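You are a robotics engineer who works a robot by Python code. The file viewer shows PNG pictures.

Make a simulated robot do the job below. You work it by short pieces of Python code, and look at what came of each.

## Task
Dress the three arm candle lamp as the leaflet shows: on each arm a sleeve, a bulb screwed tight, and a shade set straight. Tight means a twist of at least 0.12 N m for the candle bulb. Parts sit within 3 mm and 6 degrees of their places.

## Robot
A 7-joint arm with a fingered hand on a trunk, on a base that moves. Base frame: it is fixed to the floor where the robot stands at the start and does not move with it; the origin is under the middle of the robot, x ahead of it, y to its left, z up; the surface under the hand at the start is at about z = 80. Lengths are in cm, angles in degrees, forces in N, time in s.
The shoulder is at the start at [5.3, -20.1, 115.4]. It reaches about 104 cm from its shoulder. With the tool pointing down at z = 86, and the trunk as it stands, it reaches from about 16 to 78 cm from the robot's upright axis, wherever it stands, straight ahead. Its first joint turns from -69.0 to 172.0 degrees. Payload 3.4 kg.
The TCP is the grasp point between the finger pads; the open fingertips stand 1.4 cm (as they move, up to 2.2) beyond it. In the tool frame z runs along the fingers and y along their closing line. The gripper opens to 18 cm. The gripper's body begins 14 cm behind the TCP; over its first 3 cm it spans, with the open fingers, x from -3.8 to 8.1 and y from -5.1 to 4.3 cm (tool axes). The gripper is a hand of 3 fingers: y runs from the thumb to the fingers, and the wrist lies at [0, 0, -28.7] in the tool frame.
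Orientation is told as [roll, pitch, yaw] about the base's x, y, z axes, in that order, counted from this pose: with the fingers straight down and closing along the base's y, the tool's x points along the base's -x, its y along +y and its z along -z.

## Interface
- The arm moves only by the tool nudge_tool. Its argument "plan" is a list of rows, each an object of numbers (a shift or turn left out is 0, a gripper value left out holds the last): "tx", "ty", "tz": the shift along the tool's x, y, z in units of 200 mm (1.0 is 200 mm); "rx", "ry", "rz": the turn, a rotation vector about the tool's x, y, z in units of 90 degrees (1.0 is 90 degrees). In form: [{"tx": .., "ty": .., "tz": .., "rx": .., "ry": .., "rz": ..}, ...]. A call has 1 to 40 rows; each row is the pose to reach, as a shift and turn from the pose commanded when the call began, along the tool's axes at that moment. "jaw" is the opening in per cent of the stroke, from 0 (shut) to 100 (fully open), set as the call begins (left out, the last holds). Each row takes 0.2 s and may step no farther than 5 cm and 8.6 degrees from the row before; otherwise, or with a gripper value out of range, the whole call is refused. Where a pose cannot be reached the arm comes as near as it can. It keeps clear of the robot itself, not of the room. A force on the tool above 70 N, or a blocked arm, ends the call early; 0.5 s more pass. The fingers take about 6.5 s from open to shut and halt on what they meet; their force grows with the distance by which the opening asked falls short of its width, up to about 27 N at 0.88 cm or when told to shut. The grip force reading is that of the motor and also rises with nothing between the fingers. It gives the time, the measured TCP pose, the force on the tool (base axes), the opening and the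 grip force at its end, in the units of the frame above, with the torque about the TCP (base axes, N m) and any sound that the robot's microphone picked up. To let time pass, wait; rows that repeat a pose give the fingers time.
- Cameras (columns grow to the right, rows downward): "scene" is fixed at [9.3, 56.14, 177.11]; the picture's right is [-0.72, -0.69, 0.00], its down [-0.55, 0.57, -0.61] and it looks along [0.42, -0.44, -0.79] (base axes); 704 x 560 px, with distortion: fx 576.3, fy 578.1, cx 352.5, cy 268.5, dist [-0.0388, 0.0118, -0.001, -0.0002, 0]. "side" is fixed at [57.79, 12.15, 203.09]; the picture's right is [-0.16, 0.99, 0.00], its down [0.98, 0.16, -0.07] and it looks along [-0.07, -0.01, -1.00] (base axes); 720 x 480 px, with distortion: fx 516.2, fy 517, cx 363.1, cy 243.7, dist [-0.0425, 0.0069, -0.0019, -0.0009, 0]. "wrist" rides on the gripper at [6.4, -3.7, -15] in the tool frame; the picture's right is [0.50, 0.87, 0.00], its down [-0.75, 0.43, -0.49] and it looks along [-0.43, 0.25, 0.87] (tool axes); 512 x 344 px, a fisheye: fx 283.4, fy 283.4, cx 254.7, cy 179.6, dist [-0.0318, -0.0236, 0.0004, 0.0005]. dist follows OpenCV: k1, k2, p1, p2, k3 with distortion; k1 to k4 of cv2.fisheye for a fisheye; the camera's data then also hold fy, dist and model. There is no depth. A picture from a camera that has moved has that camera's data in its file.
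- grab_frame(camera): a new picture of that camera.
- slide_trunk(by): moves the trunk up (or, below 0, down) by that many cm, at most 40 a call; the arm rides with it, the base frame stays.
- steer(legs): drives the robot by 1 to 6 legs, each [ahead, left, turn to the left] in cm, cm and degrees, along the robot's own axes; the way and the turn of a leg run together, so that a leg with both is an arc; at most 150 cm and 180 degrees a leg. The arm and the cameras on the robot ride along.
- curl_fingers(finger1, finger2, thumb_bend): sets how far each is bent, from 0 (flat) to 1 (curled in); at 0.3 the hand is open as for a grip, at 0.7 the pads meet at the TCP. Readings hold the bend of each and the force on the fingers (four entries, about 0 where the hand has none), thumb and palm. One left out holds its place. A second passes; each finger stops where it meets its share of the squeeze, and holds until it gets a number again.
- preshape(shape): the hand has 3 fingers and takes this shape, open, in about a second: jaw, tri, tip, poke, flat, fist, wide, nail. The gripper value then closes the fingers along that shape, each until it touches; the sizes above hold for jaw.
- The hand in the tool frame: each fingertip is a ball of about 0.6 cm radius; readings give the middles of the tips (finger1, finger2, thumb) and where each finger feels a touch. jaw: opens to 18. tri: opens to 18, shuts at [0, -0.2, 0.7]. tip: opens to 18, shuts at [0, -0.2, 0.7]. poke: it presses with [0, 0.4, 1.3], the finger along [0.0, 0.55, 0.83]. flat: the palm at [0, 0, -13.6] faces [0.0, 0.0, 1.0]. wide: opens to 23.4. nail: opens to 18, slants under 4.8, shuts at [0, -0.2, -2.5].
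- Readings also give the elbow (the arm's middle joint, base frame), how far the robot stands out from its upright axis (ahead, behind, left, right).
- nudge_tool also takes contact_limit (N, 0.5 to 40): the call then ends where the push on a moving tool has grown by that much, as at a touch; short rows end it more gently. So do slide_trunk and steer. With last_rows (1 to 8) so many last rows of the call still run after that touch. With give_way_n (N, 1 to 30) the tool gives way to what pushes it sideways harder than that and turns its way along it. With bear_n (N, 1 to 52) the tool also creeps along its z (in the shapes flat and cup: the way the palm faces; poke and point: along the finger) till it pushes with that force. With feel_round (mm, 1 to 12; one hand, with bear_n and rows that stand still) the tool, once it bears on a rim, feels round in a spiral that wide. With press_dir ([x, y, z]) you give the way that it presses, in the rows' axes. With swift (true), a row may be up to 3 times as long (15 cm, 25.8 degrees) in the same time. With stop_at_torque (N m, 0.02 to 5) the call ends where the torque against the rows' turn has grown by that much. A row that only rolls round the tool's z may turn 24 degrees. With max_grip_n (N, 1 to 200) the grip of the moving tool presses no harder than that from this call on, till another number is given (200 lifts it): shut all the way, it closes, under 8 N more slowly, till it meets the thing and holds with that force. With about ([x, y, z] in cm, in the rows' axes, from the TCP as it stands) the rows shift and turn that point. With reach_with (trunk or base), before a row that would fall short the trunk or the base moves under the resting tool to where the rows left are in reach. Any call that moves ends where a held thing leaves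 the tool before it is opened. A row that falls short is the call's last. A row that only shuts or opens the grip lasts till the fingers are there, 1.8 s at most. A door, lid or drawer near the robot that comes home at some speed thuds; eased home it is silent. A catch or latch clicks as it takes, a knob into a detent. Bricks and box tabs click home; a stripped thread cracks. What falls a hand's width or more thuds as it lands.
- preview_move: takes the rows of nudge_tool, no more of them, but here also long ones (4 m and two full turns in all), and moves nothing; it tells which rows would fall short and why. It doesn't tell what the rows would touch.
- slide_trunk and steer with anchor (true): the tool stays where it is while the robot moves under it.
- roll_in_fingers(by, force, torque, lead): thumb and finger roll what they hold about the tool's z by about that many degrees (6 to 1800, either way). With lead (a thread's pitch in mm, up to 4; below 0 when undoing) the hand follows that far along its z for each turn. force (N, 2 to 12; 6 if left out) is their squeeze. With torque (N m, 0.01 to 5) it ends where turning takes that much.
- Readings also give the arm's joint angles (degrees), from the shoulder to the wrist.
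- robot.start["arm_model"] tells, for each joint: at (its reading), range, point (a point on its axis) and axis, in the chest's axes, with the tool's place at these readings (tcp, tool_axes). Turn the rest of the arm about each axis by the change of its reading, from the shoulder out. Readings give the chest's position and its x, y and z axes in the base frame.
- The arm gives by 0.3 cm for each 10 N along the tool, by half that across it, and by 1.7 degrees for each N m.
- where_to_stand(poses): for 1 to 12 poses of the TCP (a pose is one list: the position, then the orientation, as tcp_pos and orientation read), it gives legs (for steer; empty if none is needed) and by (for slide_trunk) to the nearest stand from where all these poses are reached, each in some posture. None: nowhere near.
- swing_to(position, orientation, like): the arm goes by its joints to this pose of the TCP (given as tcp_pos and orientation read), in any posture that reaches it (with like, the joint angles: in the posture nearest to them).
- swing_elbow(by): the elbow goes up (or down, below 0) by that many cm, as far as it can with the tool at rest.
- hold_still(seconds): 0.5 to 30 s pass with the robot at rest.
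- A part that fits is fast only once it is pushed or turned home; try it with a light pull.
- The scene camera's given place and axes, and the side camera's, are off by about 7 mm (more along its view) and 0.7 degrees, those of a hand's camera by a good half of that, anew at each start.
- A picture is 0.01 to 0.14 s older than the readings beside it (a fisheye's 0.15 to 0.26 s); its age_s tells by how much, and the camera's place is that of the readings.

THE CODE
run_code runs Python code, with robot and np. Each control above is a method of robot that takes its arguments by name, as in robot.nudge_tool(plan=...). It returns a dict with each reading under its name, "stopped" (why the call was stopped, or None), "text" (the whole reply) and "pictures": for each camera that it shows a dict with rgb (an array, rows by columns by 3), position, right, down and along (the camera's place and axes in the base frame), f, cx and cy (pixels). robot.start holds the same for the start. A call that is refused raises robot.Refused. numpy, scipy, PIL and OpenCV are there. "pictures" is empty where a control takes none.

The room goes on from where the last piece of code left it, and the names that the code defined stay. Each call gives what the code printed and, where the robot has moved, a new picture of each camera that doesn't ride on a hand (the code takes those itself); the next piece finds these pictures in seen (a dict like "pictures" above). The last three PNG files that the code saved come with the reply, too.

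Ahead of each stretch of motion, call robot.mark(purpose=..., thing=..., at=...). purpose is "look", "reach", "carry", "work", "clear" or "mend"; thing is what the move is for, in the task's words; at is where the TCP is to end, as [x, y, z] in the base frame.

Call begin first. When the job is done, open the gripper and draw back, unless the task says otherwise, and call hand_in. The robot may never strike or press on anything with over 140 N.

Request:
begin()

```text
The code runs in /workdir/runs/start0.
clock: 0.0
tcp_pos: [40.74, -17.55, 116.08]
orientation: [0.2, 0.1, 0.0]
wrist_force: [-0.6, -0.3, -0.4]
moment: [-0.01, 0.0, 0.0]
finger_gap: 18.0
grasp_force: 0.1
shape: jaw
bend: [0.3, 0.3, 0.3]
finger forces: [0.1, 0.1, 0.0, 0.0, 0.1, 0.0]
fingertips: [[8.27, 4.71, 0.76], [-8.28, 4.86, 0.72], [-0.01, -9.63, 0.69]]
joint angles: [-1.8, 147.1, 26.1, 108.0, -33.6, 81.2, 121.7]
elbow: [13.05, -39.7, 147.63]
trunk travel left (down, up): [-26.2, 28.1]
robot x, y, heading: [-0.12, 0.11, 0.0]
stands out: [50.0, 25.6, 23.9, 48.8]
chest position: [3.6, -0.45, 115.57]
chest axes: [[0.9937, 0.0004, -0.1123], [0.0, 1.0, 0.004], [0.1123, -0.004, 0.9937]]
at 0 s; pictures: scene, side
```

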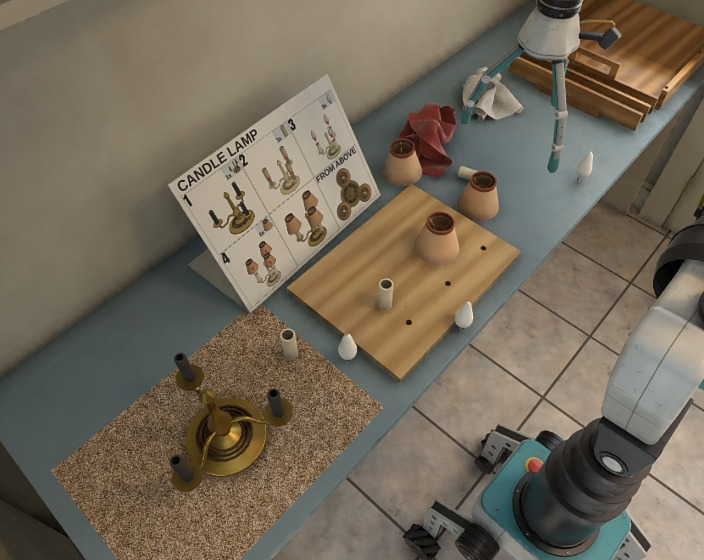

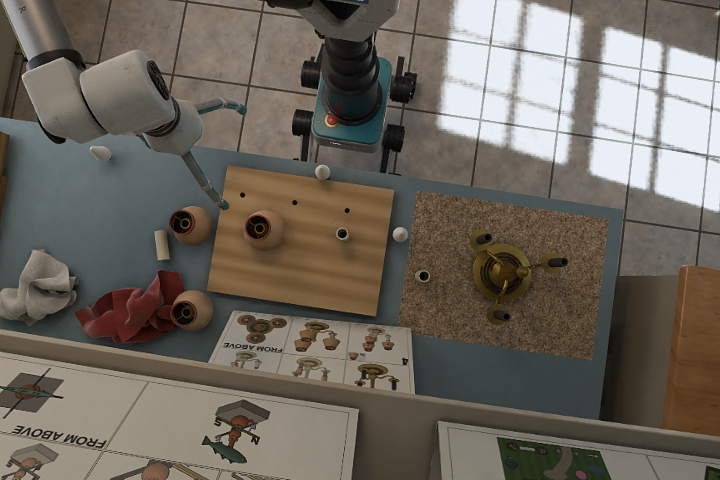

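```python
import cv2, os
from PIL import Image
print(os.getcwd(), robot.start.keys())
print(robot.start['arm_model'])
P=robot.start['pictures']
for k,v in P.items():
    print(k,{a:(b if a!='rgb' else b.shape) for a,b in v.items()})
def crop(pic,box,s,name):
    im=pic['rgb'] if isinstance(pic,dict) else pic
    x0,y0,x1,y1=box
    c=cv2.resize(im[y0:y1,x0:x1],None,fx=s,fy=s,interpolation=cv2.INTER_CUBIC)
    Image.fromarray(c).save(name)
crop(P['scene'],(160,60,400,320),5,'a.png')
crop(P['side'],(200,300,430,400),5,'b.png')
w=robot.grab_frame(camera='wrist')
print(w['text'])
crop(w['pictures']['wrist'],(0,0,512,344),2,'c.png')
```

```text
/workdir/runs/start0 dict_keys(['stopped', 'text', 'clock', 'tcp_pos', 'orientation', 'wrist_force', 'moment', 'finger_gap', 'grasp_force', 'shape', 'bend', 'finger forces', 'fingertips', 'joint angles', 'elbow', 'trunk travel left (down, up)', 'robot x, y, heading', 'stands out', 'chest position', 'chest axes', 'pictures', 'arm_model'])
{'at': [-1.76, 147.08, 26.06, 108.0, -33.61, 81.23, 121.69], 'range': [[-66.0, 170.0], [-23.0, 147.0], [-147.0, 147.0], [2.0, 144.0], [-164.0, 164.0], [-115.0, 115.0], [-172.0, 172.0]], 'point': [[1.71, -12.14, 0.08], [1.71, -19.63, 0.11], [1.98, -25.87, 9.83], [5.52, -39.23, 33.17], [16.19, -34.63, 35.28], [33.34, -16.47, 33.43], [33.97, -16.5, 27.97]], 'axis': [[-0.0004, -1.0, 0.004], [-0.9996, 0.0006, 0.0283], [0.0235, -0.5401, 0.8413], [-0.4249, 0.7563, 0.4974], [0.8534, 0.518, -0.0586], [-0.521, 0.8511, -0.0648], [0.114, -0.0059, -0.9935]], 'slides': [False, False, False, False, False, False, False], 'tcp': [36.61, -16.64, 4.9], 'tool_axes': [[-0.9935, 0.0003, -0.114], [0.001, 1.0, -0.0058], [0.114, -0.0059, -0.9935]]}
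scene {'position': array([  9.3 ,  56.14, 177.11]), 'right': array([-0.7229, -0.691 ,  0.    ]), 'down': array([-0.5487,  0.574 , -0.6078]), 'along': array([ 0.42  , -0.4394, -0.7941]), 'f': 576.3, 'cx': 352.5, 'cy': 268.5, 'fy': 578.1, 'dist': array([-0.0388,  0.0118, -0.001 , -0.0002,  0.    ]), 'model': 'radial', 'age_s': 0.079, 'rgb': (560, 704, 3)}
wrist {'position': array([ 34.36, -21.25, 131.08]), 'right': array([-0.5001,  0.866 ,  0.001 ]), 'down': array([0.7535, 0.4346, 0.4933]), 'along': array([ 0.4267,  0.2475, -0.8699]), 'f': 283.4, 'cx': 254.7, 'cy': 179.6, 'fy': 283.4, 'dist': array([-0.0318, -0.0236,  0.0004,  0.0005]), 'model': 'fisheye', 'age_s': 0.204, 'rgb': (344, 512, 3)}
side {'position': array([ 57.79,  12.15, 203.09]), 'right': array([-0.1593,  0.9872,  0.    ]), 'down': array([ 0.9845,  0.1589, -0.0745]), 'along': array([-0.0736, -0.0119, -0.9972]), 'f': 516.2, 'cx': 363.1, 'cy': 243.7, 'fy': 517.0, 'dist': array([-0.0425,  0.0069, -0.0019, -0.0009,  0.    ]), 'model': 'radial', 'age_s': 0.07, 'rgb': (480, 720, 3)}
taken
at 0 s; pictures: a.png, b.png, c.png
```

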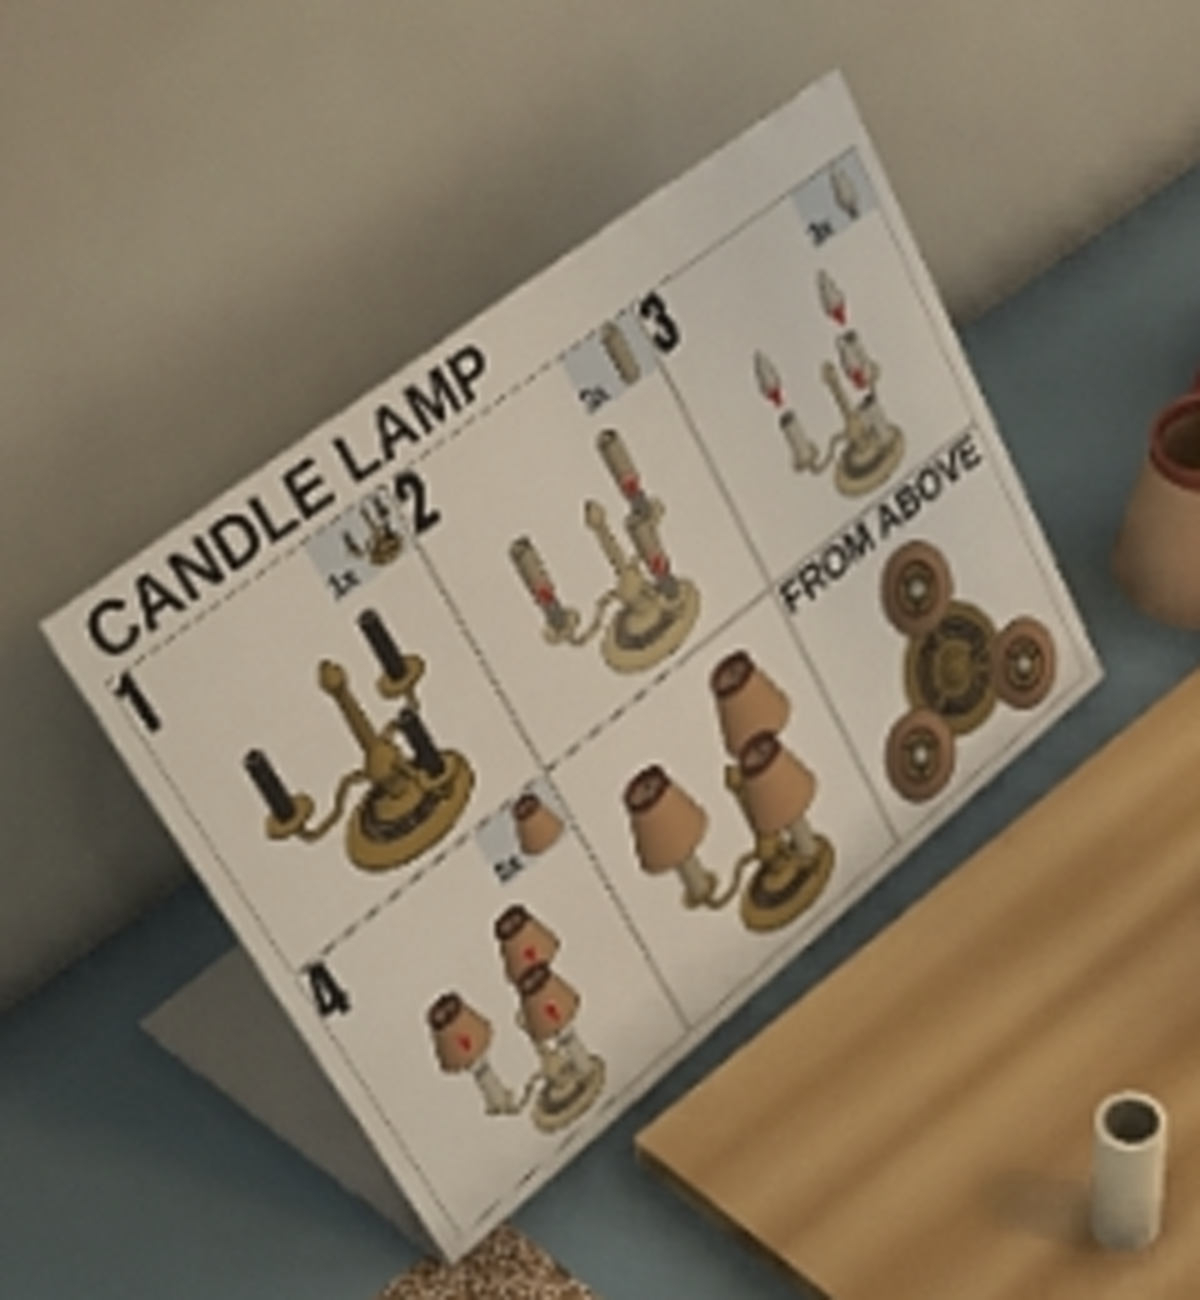

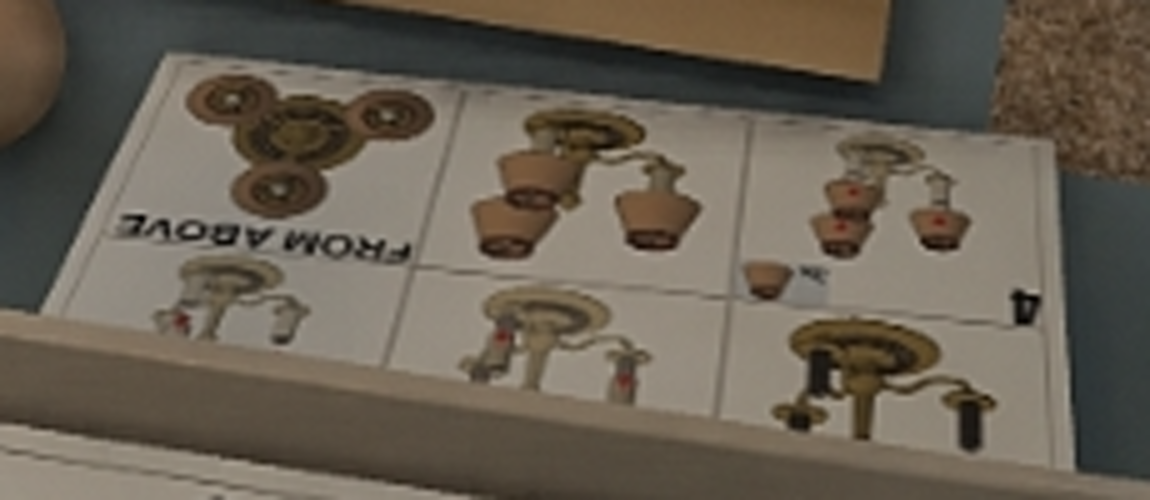

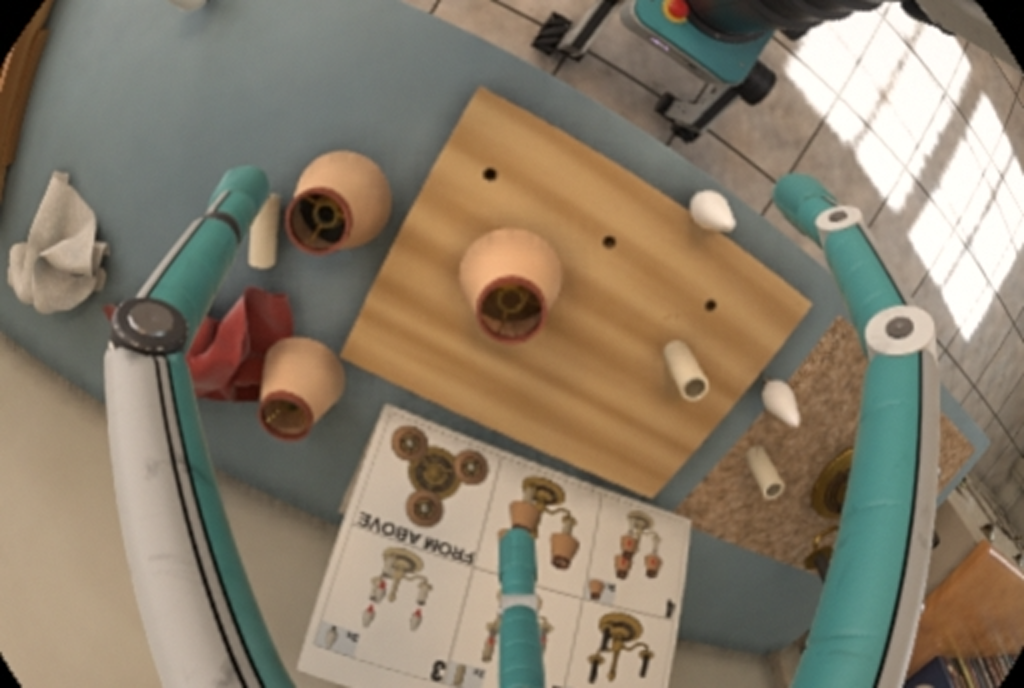

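```python
def avg(cam,n=8):
    ps=[robot.grab_frame(camera=cam)['pictures'][cam] for i in range(n)]
    p=dict(ps[-1]); p['rgb']=np.mean([q['rgb'].astype(float) for q in ps],0).round().astype(np.uint8); return p
S0=avg('scene'); D0=avg('side'); W0=avg('wrist')
def crop(pic,box,s,name,grid=10,marks=[]):
    im=pic['rgb'] if isinstance(pic,dict) else pic
    x0,y0,x1,y1=box
    x0=max(x0,0);y0=max(y0,0)
    c=cv2.resize(im[y0:y1,x0:x1],None,fx=s,fy=s,interpolation=cv2.INTER_CUBIC).copy()
    c=(255*(c/255.)**0.8).astype(np.uint8)
    if grid:
        for x in range((x0//grid+1)*grid,x1,grid):
            X=int((x-x0+0.5)*s); cv2.line(c,(X,0),(X,8),(255,255,0),1)
            if x%(2*grid)==0: cv2.putText(c,str(x),(X-14,22),0,0.45,(255,255,0),1)
        for y in range((y0//grid+1)*grid,y1,grid):
            Y=int((y-y0+0.5)*s); cv2.line(c,(0,Y),(8,Y),(255,255,0),1)
            if y%(2*grid)==0: cv2.putText(c,str(y),(10,Y+5),0,0.45,(255,255,0),1)
    for m in marks:
        m=np.atleast_2d(m)
        for u,v in m:
            cv2.circle(c,(int(round((u-x0+0.5)*s)),int(round((v-y0+0.5)*s))),1,(0,255,0),-1)
    if name: Image.fromarray(c).save(name)
    return c
crop(S0,(150,320,330,500),6,'a.png')
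crop(S0,(320,120,520,370),5,'b.png')
crop(D0,(380,200,600,350),6,'c.png')
print(robot.grab_frame(camera='wrist')['text'])
```

```text
taken
at 0 s; pictures: a.png, b.png, c.png
```

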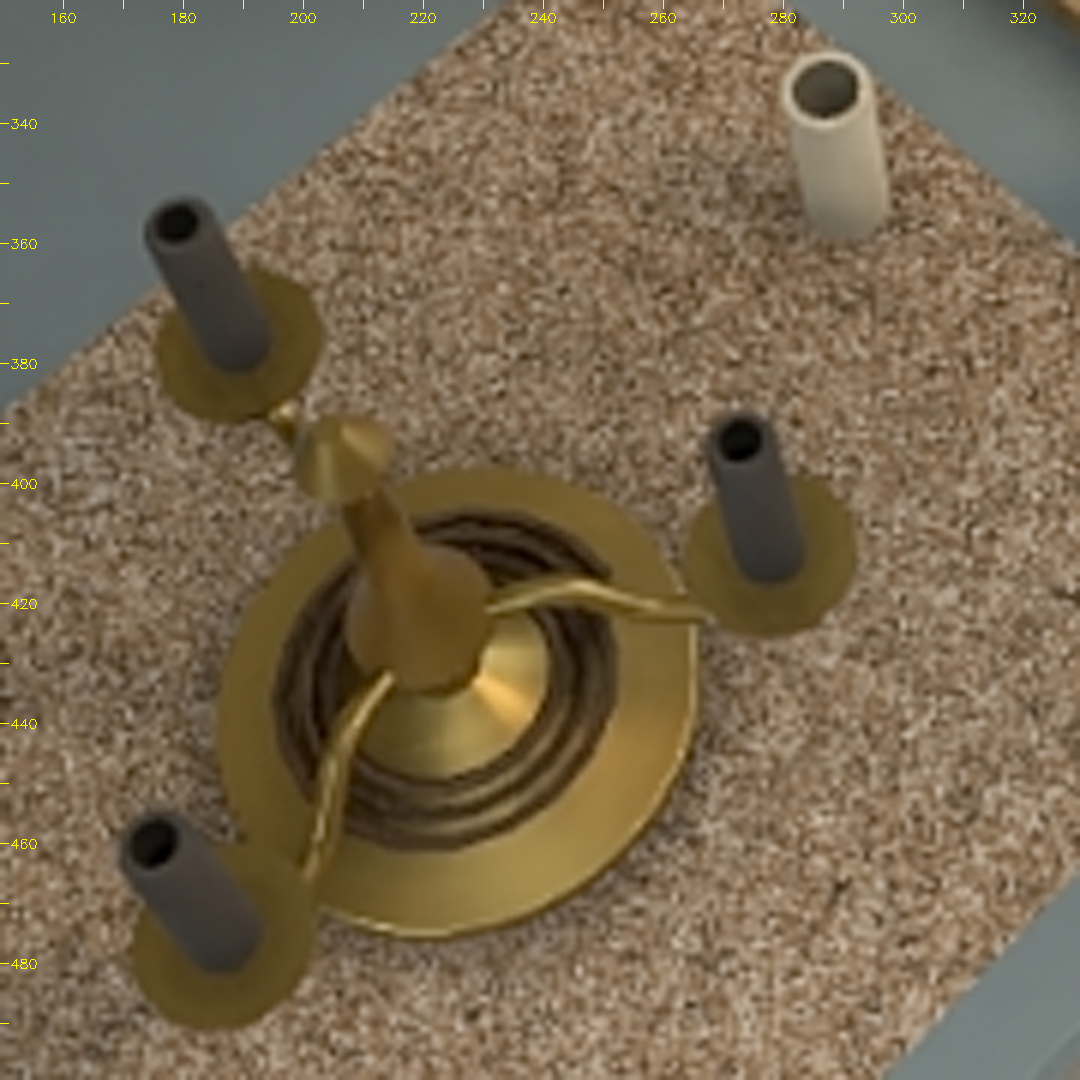

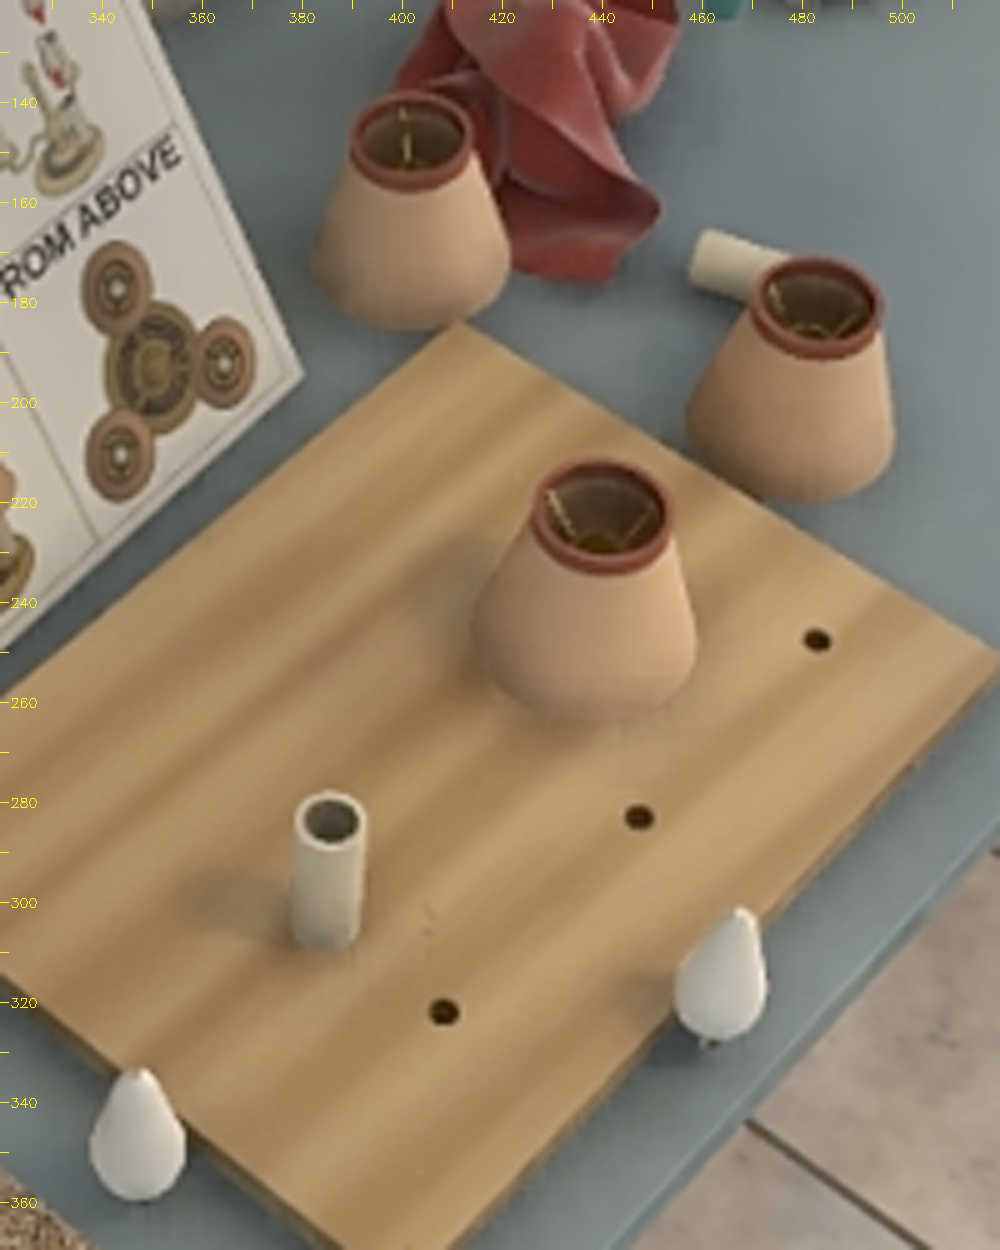

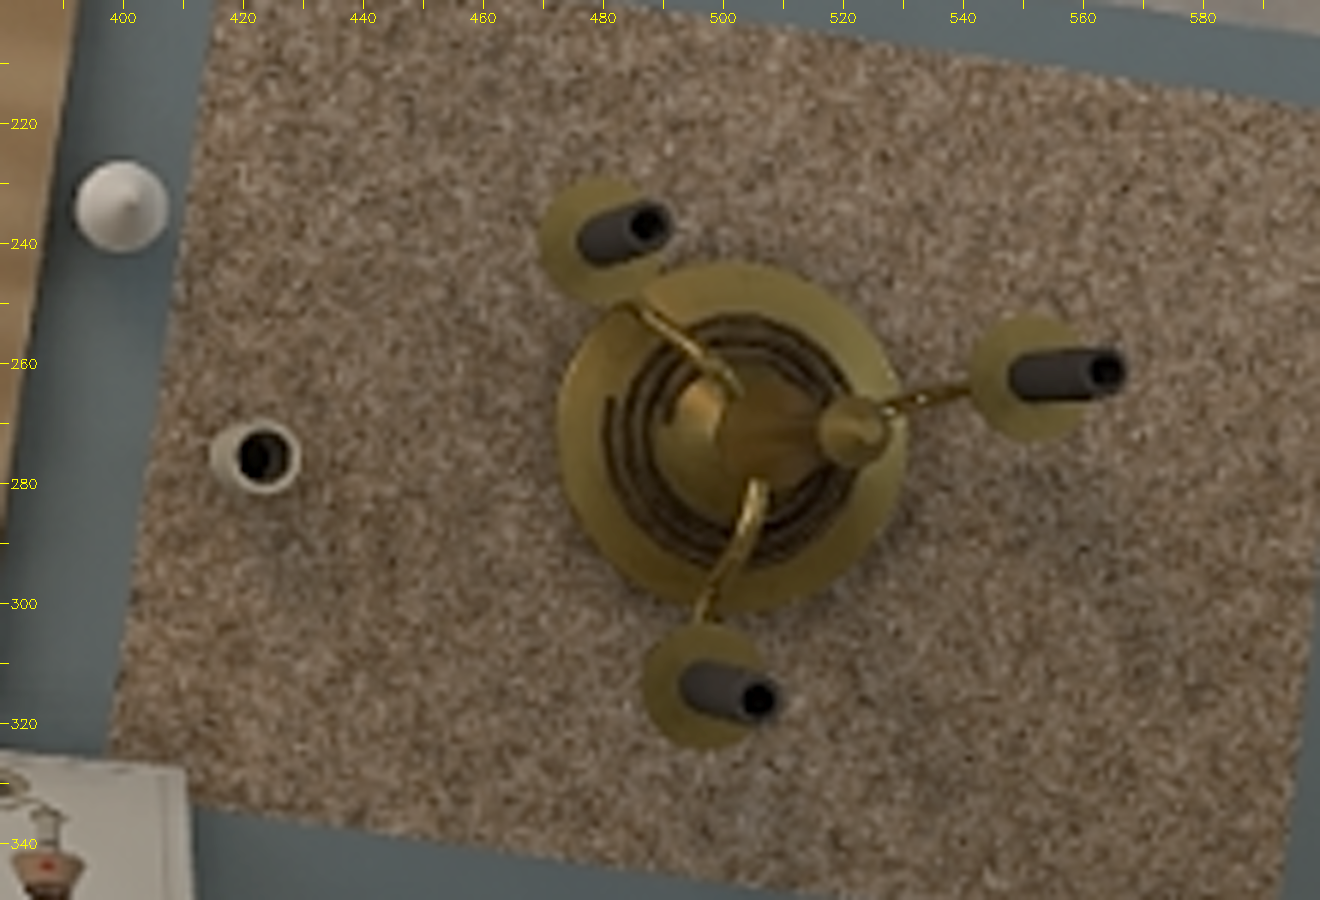

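```python
crop(D0,(140,150,420,340),5,'a.png')
a=crop(S0,(450,60,620,200),6,None); b=crop(D0,(70,80,260,220),6,None)
Image.fromarray(np.hstack([a,b])).save('b.png')
crop(W0,(100,30,440,270),4,'c.png')
```

```text
at 0 s; pictures: a.png, c.png
```

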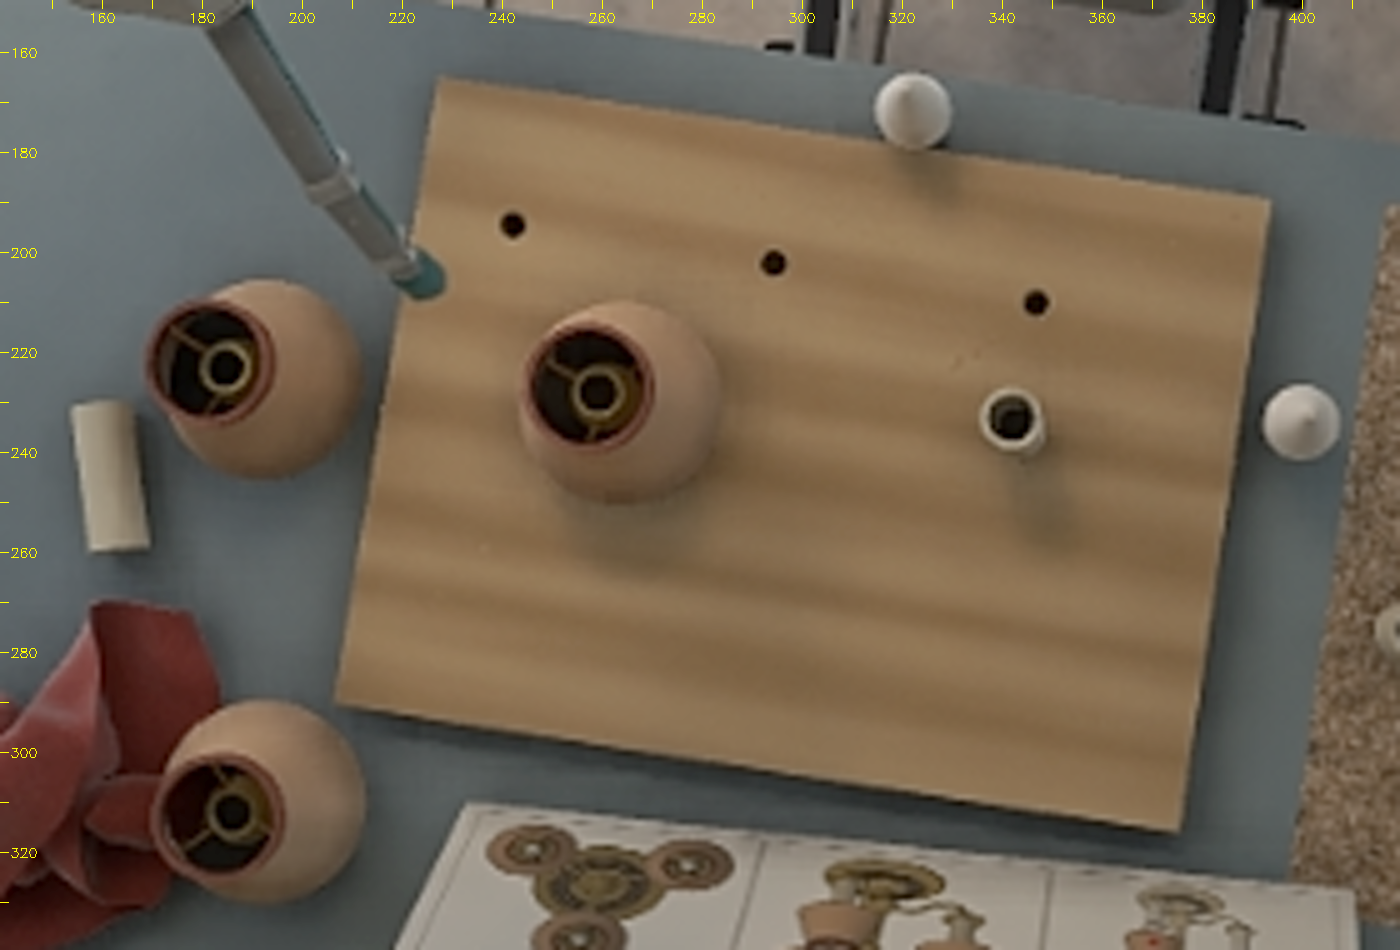

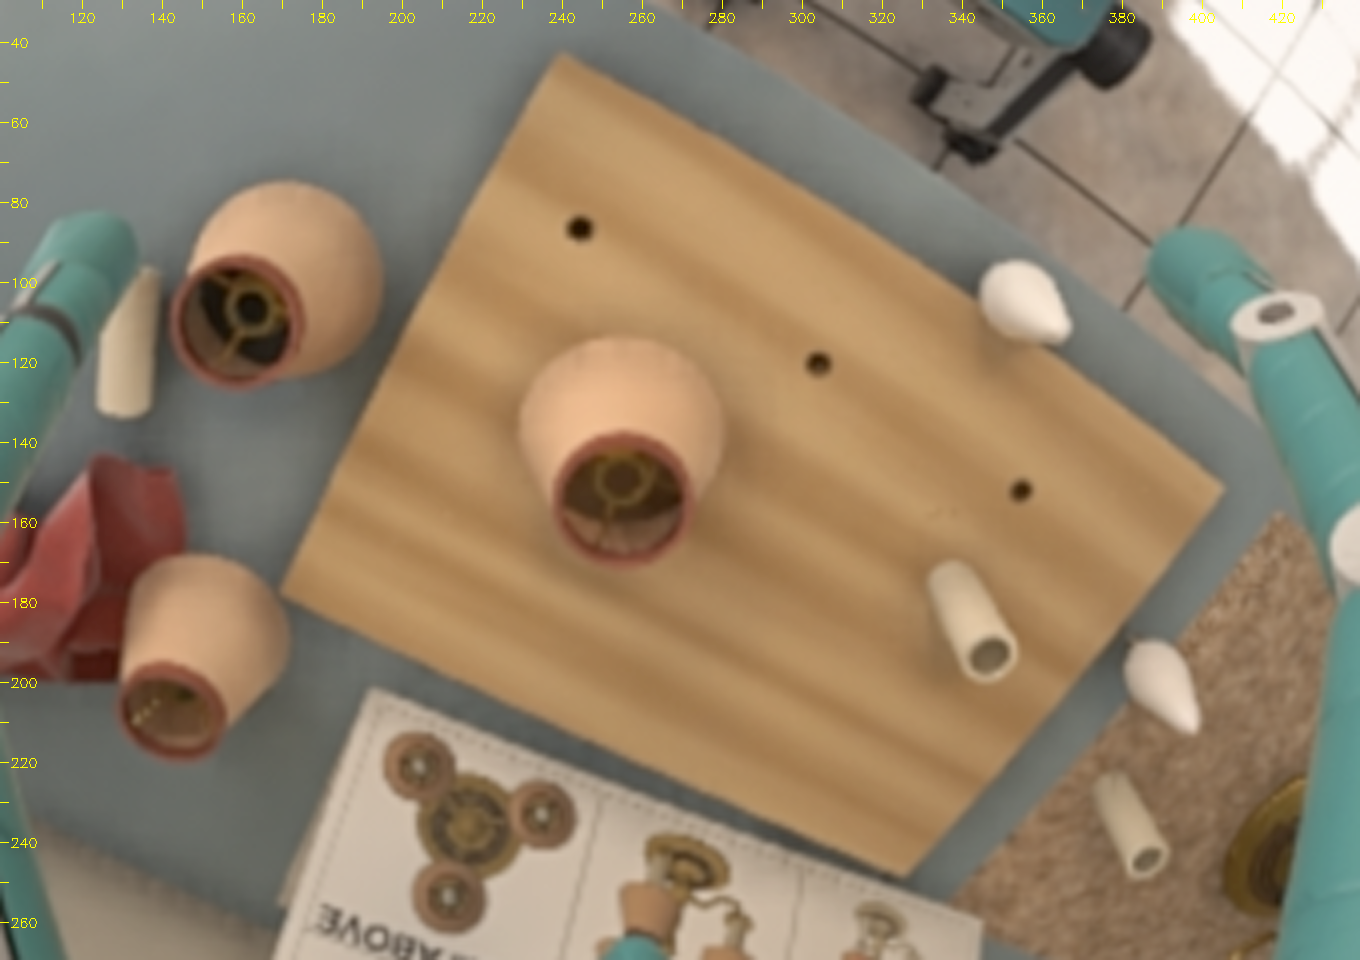

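```python
from scipy.spatial.transform import Rotation as Rot
from scipy.optimize import least_squares
np.set_printoptions(precision=2,suppress=True,linewidth=150)
def Kof(p): return np.array([[p['f'],0,p['cx']],[0,p['fy'],p['cy']],[0,0,1.]])
def Rof(p):
    R=np.array([p['right'],p['down'],p['along']]).T
    u,s,vt=np.linalg.svd(R); return u@vt
def proj(p,X):
    X=np.atleast_2d(np.array(X,float)); Xc=(X-p['position'])@Rof(p)
    if p['model']=='fisheye':
        r=np.hypot(Xc[:,0],Xc[:,1])+1e-12; th=np.arctan2(r,Xc[:,2]); k=p['dist']
        td=th*(1+k[0]*th**2+k[1]*th**4+k[2]*th**6+k[3]*th**8)
        return np.c_[p['f']*td*Xc[:,0]/r+p['cx'],p['fy']*td*Xc[:,1]/r+p['cy']]
    return cv2.projectPoints(Xc,np.zeros(3),np.zeros(3),Kof(p),np.array(p['dist'],float))[0][:,0]
def ray(p,uv):
    a=np.array(uv,float).reshape(-1,1,2)
    if p['model']=='fisheye': n=cv2.fisheye.undistortPoints(a,Kof(p),np.array(p['dist'],float))[:,0]
    else: n=cv2.undistortPoints(a,Kof(p),np.array(p['dist'],float))[:,0]
    d=np.c_[n,np.ones(len(n))]@Rof(p).T
    d/=np.linalg.norm(d,axis=1)[:,None]
    return d[0] if np.ndim(uv)==1 else d
def atz(p,uv,z):
    d=ray(p,uv); return p['position']+d*((z-p['position'][2])/d[...,2:3])
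def tri(obs):
    A=np.zeros((3,3));b=np.zeros(3)
    for p,uv in obs:
        d=ray(p,uv);M=np.eye(3)-np.outer(d,d);A+=M;b+=M@p['position']
    X=np.linalg.solve(A,b)
    return X,[np.round(proj(p,X)[0]-uv,1) for p,uv in obs]
def px(box0,s,X,Y): return (box0[0]+X/s-0.5,box0[1]+Y/s-0.5)
sa=lambda X,Y:px((150,320),6,X,Y); sb=lambda X,Y:px((320,120),5,X,Y)
dc=lambda X,Y:px((380,200),6,X,Y); da=lambda X,Y:px((140,150),5,X,Y); wc=lambda X,Y:px((100,30),4,X,Y)
OBS={
'sockA':dict(S=sa(740,438),D=dc(647,224)),
'sockB':dict(S=sa(176,222),D=dc(758,699)),
'sockC':dict(S=sa(153,843),D=dc(1106,371)),
'sl1':dict(S=sa(826,89),D=dc(265,457),W=wc(1147,859)),
'sl2':dict(S=sb(331,821),D=da(1011,419),W=wc(989,655)),
'h1':dict(S=sb(817,640),D=da(513,224),W=wc(580,228)),
'h2':dict(S=sb(639,817),D=da(774,263),W=wc(818,363)),
'h3':dict(S=sb(444,1011),D=da(1036,302),W=wc(1021,490)),
'c1':dict(S=sb(461,320),D=da(335,702),W=wc(280,592)),
'c2':dict(S=sb(1003,655),D=da(440,76),W=wc(562,51)),
'sh1':dict(S=sb(603,510),D=da(587,386),W=wc(623,504)),
'sh2':dict(S=sb(818,301),D=da(205,361),W=wc(235,326)),
'sh3':dict(S=sb(411,135),D=da(214,817),W=wc(172,715)),
'b1':dict(S=sb(140,1075),D=da(1310,421),W=wc(1191,724)),
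'b2':dict(S=sb(742,914),D=da(905,98),W=wc(1062,331)),
}
C0=dict(S=S0,D=D0,W=W0)
for k,o in OBS.items():
    print(k,*tri([(C0[c],uv) for c,uv in o.items()]))
a=crop(S0,(540,130,620,200),9,None); b=crop(D0,(70,120,150,190),9,None)
Image.fromarray(np.hstack([a,b])).save('d.png')
```

```text
sockA [44.49 36.56 95.72] [array([ 1.9, -0.1]), array([0.9, 1. ])]
sockB [60.16 42.82 95.46] [array([ 1.8, -0.1]), array([1., 1.])]
sockC [46.93 53.28 95.44] [array([ 1.4, -0.1]), array([0.7, 0.6])]
sl1 [54.66 25.37 88.06] [array([ 1.1, -1.1]), array([0.3, 2.2]), array([ 1.5, -1.4])]
sl2 [48.34  6.   90.16] [array([ 1.3, -0.9]), array([0.6, 1.9]), array([ 1.2, -1.3])]
h1 [ 42.5  -18.42  84.37] [array([ 1.1, -1.3]), array([1.7, 1.7]), array([ 0.1, -1.9])]
h2 [42.42 -6.34 83.88] [array([ 1.1, -1.2]), array([1. , 2.1]), array([ 1.1, -2. ])]
h3 [42.3   5.89 83.53] [array([ 0.9, -1.2]), array([0.5, 2.3]), array([ 1.6, -2. ])]
c1 [ 65.48 -22.78  84.  ] [array([ 1.4, -0.3]), array([1.8, 1. ]), array([-0.9, -0.1])]
c2 [ 36.27 -22.85  84.73] [array([ 1.2, -1.3]), array([2.1, 1.9]), array([-0.4, -2.2])]
sh1 [ 49.89 -12.15  91.64] [array([ 1.8, -0.9]), array([1.6, 1.6]), array([-0.1, -0.8])]
sh2 [ 51.28 -28.99  90.44] [array([ 1.5, -0.7]), array([3. , 1.2]), array([-2.3, -0.6])]
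sh3 [ 70.91 -25.17  90.02] [array([2.1, 0.4]), array([2.7, 1.2]), array([-2.1,  0.7])]
b1 [46.17 18.83 89.77] [array([ 0. , -0.7]), array([-0.1,  1.2]), array([ 1.2, -1.2])]
b2 [34.87 -0.92 90.42] [array([-0.3, -1.2]), array([0.8, 1.1]), array([ 0.7, -2.2])]
at 0 s; pictures: d.png
```

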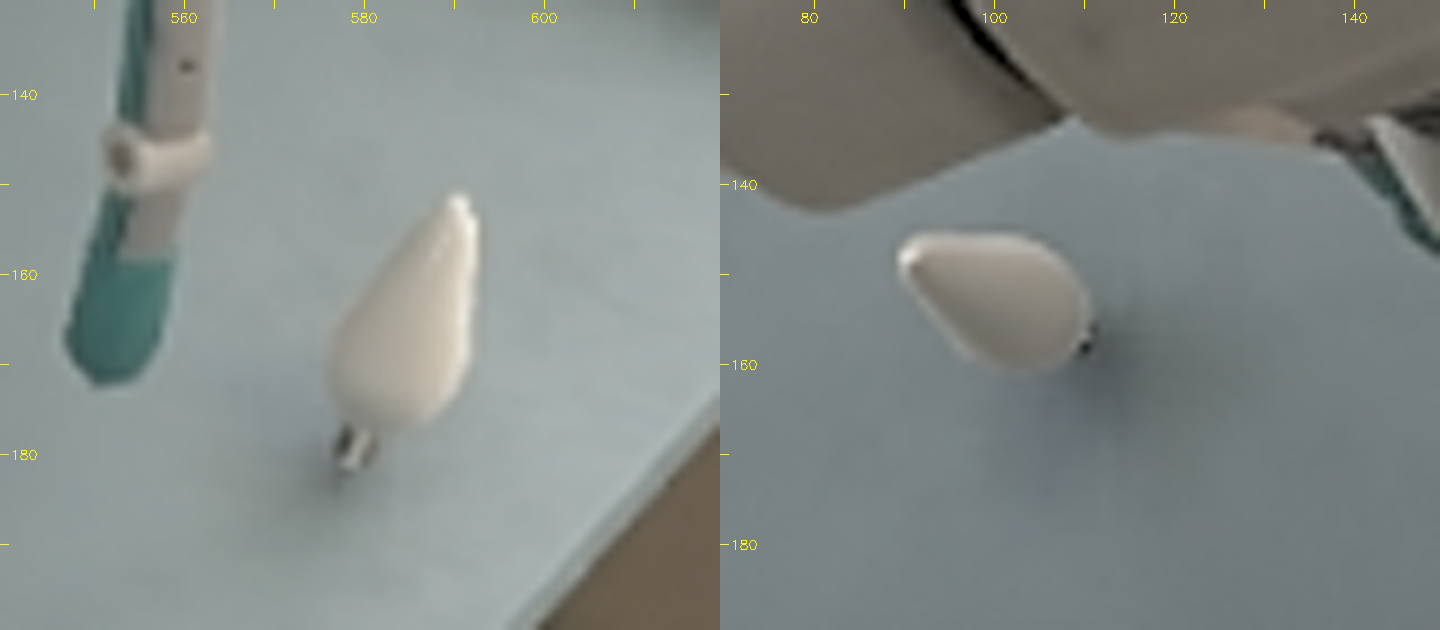

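```python
R0=np.diag([-1.,1,-1])
def Rori(o): return Rot.from_euler('xyz',o,degrees=True).as_matrix()@R0
def oriR(R): return Rot.from_matrix(R@R0.T).as_euler('xyz',degrees=True)
st=robot.start
Rt=Rori(st['orientation']); tips=np.array(st['fingertips'])@Rt.T+st['tcp_pos']
print(tips, st['tcp_pos'], st['orientation'])
print(Rt.T@(W0['position']-st['tcp_pos']), '\n', np.array2string(Rt.T@Rof(W0),precision=4))
def circ(c,r,n=40,ax=(0,0,1)):
    ax=np.array(ax,float);ax/=np.linalg.norm(ax)
    u=np.cross(ax,[1,0,0] if abs(ax[0])<0.9 else [0,1,0]);u/=np.linalg.norm(u);v=np.cross(ax,u)
    t=np.linspace(0,2*np.pi,n,endpoint=False)
    return np.array(c)+r*(np.outer(np.cos(t),u)+np.outer(np.sin(t),v))
def ball(p,c,r=0.6): return proj(p,circ(c,r,30,np.array(c)-p['position']))
crop(S0,(440,0,630,190),6,'a.png',marks=[ball(S0,t) for t in tips])
crop(D0,(130,80,270,230),7,'b.png',marks=[ball(D0,t) for t in tips])
crop(W0,(0,0,512,344),3,'c.png',marks=[ball(W0,t) for t in tips])
```

```text
[[ 32.47 -12.84 115.35]
 [ 49.02 -12.69 115.36]
 [ 40.75 -27.18 115.36]] [40.74, -17.55, 116.08] [0.2, 0.1, 0.0]
[  6.41  -3.65 -15.  ] 
 [[ 0.5001 -0.7527 -0.4282]
 [ 0.866   0.4363  0.2444]
 [ 0.0029 -0.4931  0.87  ]]
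at 0 s; pictures: a.png, b.png, c.png
```

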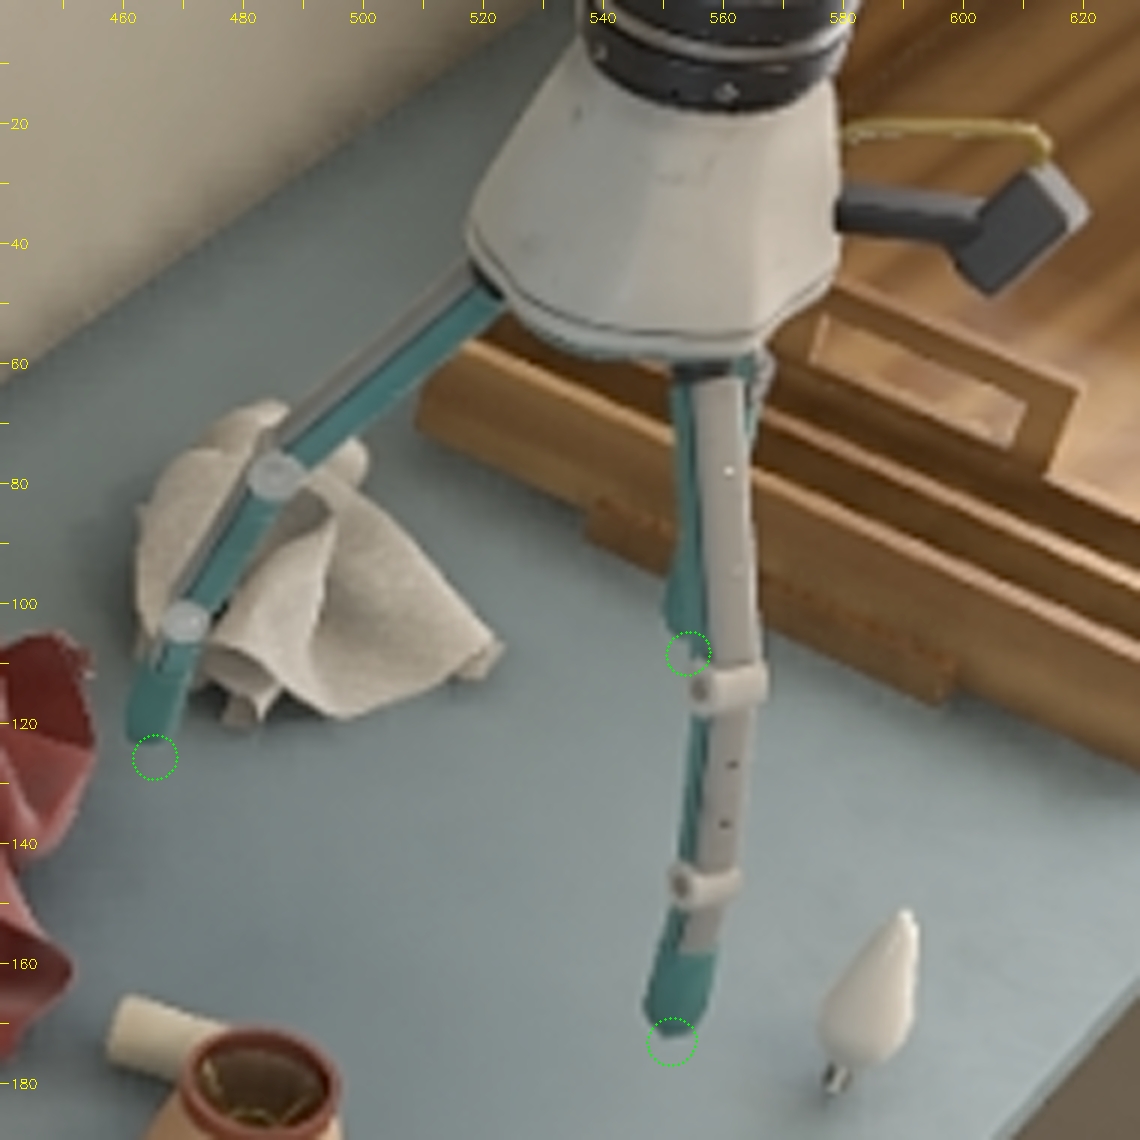

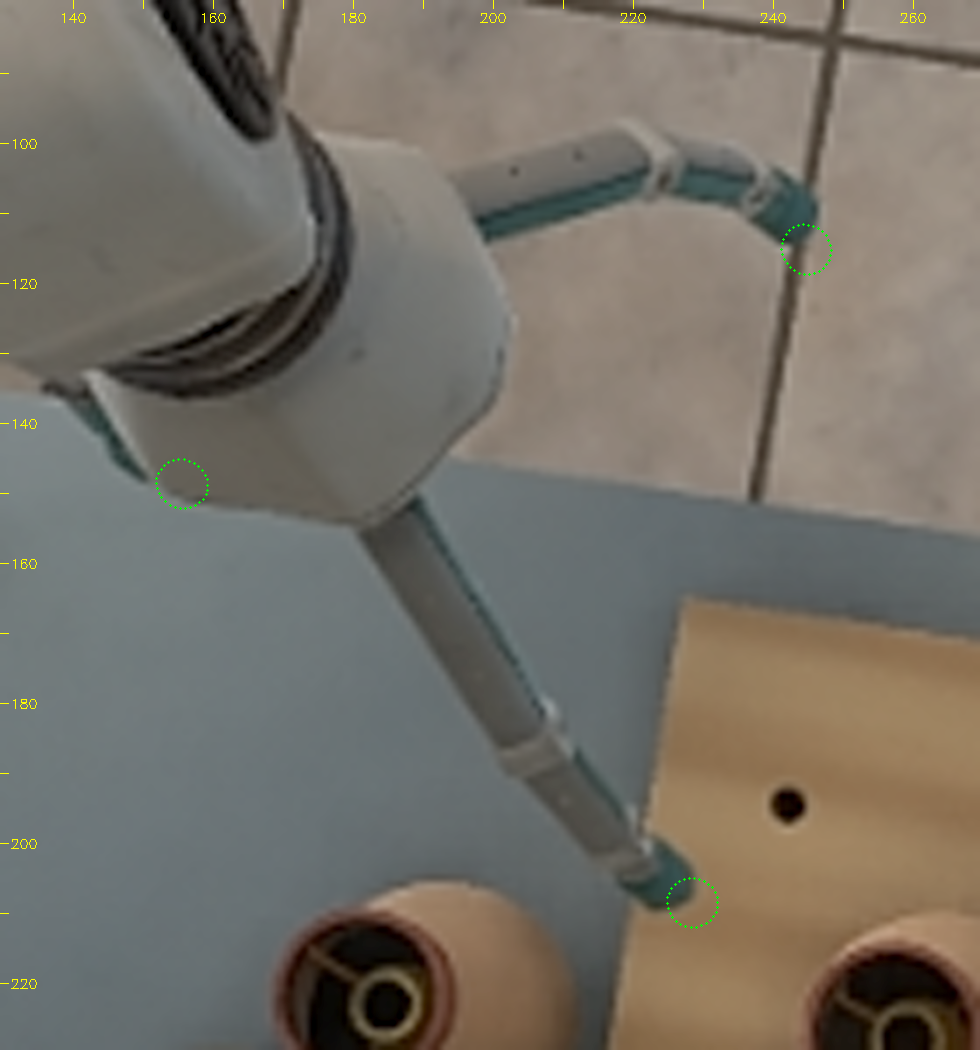

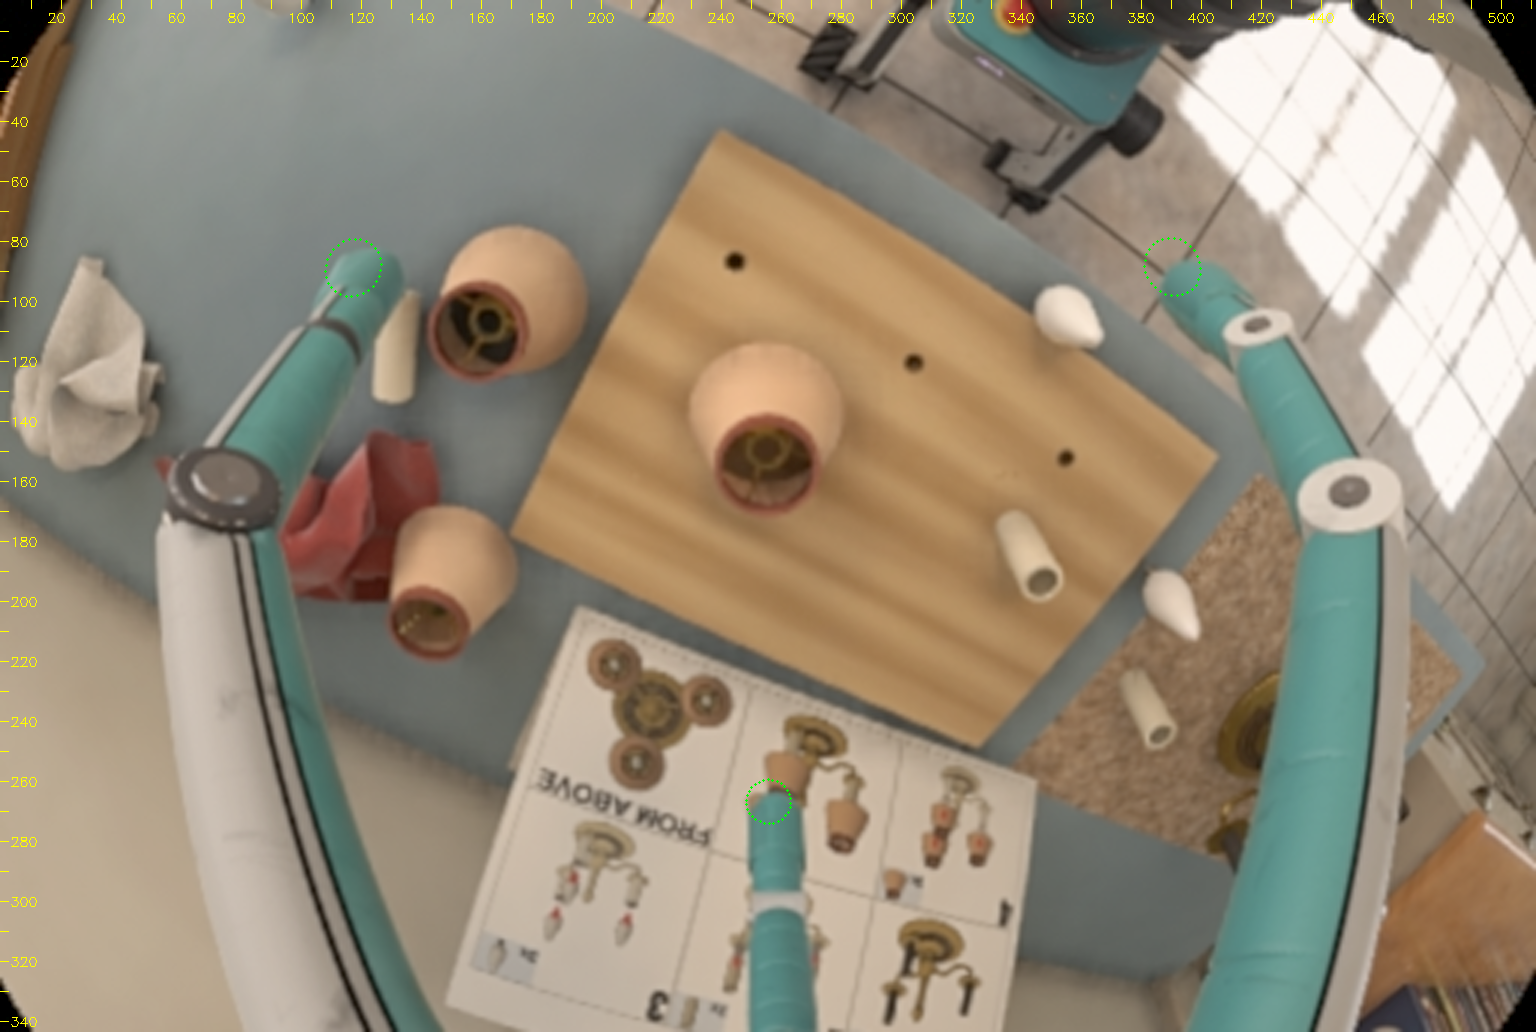

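```python
def adj(p,c):
    q=dict(p);R=Rof(p)
    q['position']=p['position']+R@c[:3]
    R2=R@Rot.from_rotvec(np.radians(c[3:])).as_matrix()
    q['right'],q['down'],q['along']=R2.T
    return q
# observations: (cam key, raw picture, point name or known xyz, uv, sigma)
OB=[]
for k,o in OBS.items():
    for c,uv in o.items(): OB.append((c,C0[c],k,np.array(uv),0.25 if k[0] in 'hs' and k[:2]!='sh' else 0.6))
for c,uvs in dict(S=[px((440,0),6,674,1010),px((440,0),6,153,719),None],D=[px((130,80),7,792,218),px((130,80),7,667,883),None],W=[px((0,0),3,1193,290),px((0,0),3,776,815),px((0,0),3,372,277)]).items()):
    for t,uv in zip(tips,uvs):
        if uv: OB.append((c,C0[c],t,np.array(uv),1.5 if c=='W' else 0.8))
OB+= [('D',D0,'c3',np.array(da(1271,200)),.6),('W',W0,'c3',np.array(wc(1226,488)),.6),('D',D0,'c4',np.array(da(1179,832)),.6),('W',W0,'c4',np.array(wc(908,879)),.6)]
SAME=[['h1','h2','h3','c1','c2','c3','c4'],['sockA','sockB','sockC'],['sh2','sh3'],['b1','b2']]
CAL={k:np.zeros(6) for k in 'SDW'}; PT={}; EXTRA=[]
def BA(verbose=True):
    names=sorted({o[2] for o in OB if isinstance(o[2],str)})
    for n in names:
        if n not in PT: PT[n]=tri([(adj(o[1],CAL[o[0]]),o[3]) for o in OB if isinstance(o[2],str) and o[2]==n])[0]
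    x0=np.r_[CAL['S'],CAL['D'],CAL['W'],np.concatenate([PT[n] for n in names])]
    def un(x): return dict(S=x[:6],D=x[6:12],W=x[12:18]),{n:x[18+3*i:21+3*i] for i,n in enumerate(names)}
    def f(x):
        c,pt=un(x); r=[]
        for k,p,n,uv,s in OB:
            r+=list((proj(adj(p,c[k]),pt[n] if isinstance(n,str) else n)[0]-uv)/s)
        for k in 'SD': r+=list(c[k]/[.5,.5,.9,.5,.5,.5])
        r+=list(c['W']/[.3,.3,.4,.3,.3,.3])
        for g in SAME:
            z=np.array([pt[n][2] for n in g]); r+=list((z-z.mean())/0.03)
        for e in EXTRA: r+=list(np.atleast_1d(e(pt)))
        return np.array(r)
    s=least_squares(f,x0,loss='soft_l1',f_scale=2); c,pt=un(s.x); CAL.update(c); PT.update(pt)
    sd=np.sqrt(np.diag(np.linalg.inv(s.jac.T@s.jac))); _,sp=un(sd)
    if verbose:
        print('cost',s.cost,len(s.fun),CAL)
        for n in names: print(n,pt[n],sp[n])
        for i,o in enumerate(OB):
            if np.abs(s.fun[2*i:2*i+2]).max()>2: print('  big',o[0],o[2],s.fun[2*i:2*i+2]*o[4])
BA()
S=adj(S0,CAL['S']);D=adj(D0,CAL['D']);W=adj(W0,CAL['W'])
print('b3 tip',tri([(S,px((540,130),9,459,203)),(D,px((70,120),9,908-720,255))]))
print('b3 foot',tri([(S,px((540,130),9,346,474)),(D,px((70,120),9,1088-720,345))]))
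```

```text
Traceback (most recent call last):
  File "code6", line 12
    for c,uvs in dict(S=[px((440,0),6,674,1010),px((440,0),6,153,719),None],D=[px((130,80),7,792,218),px((130,80),7,667,883),None],W=[px((0,0),3,1193,290),px((0,0),3,776,815),px((0,0),3,372,277)]).items()):
                                                                                                                                                                                                            ^
SyntaxError: unmatched ')'
at 0 s; pictures: none, as the robot has not moved
```

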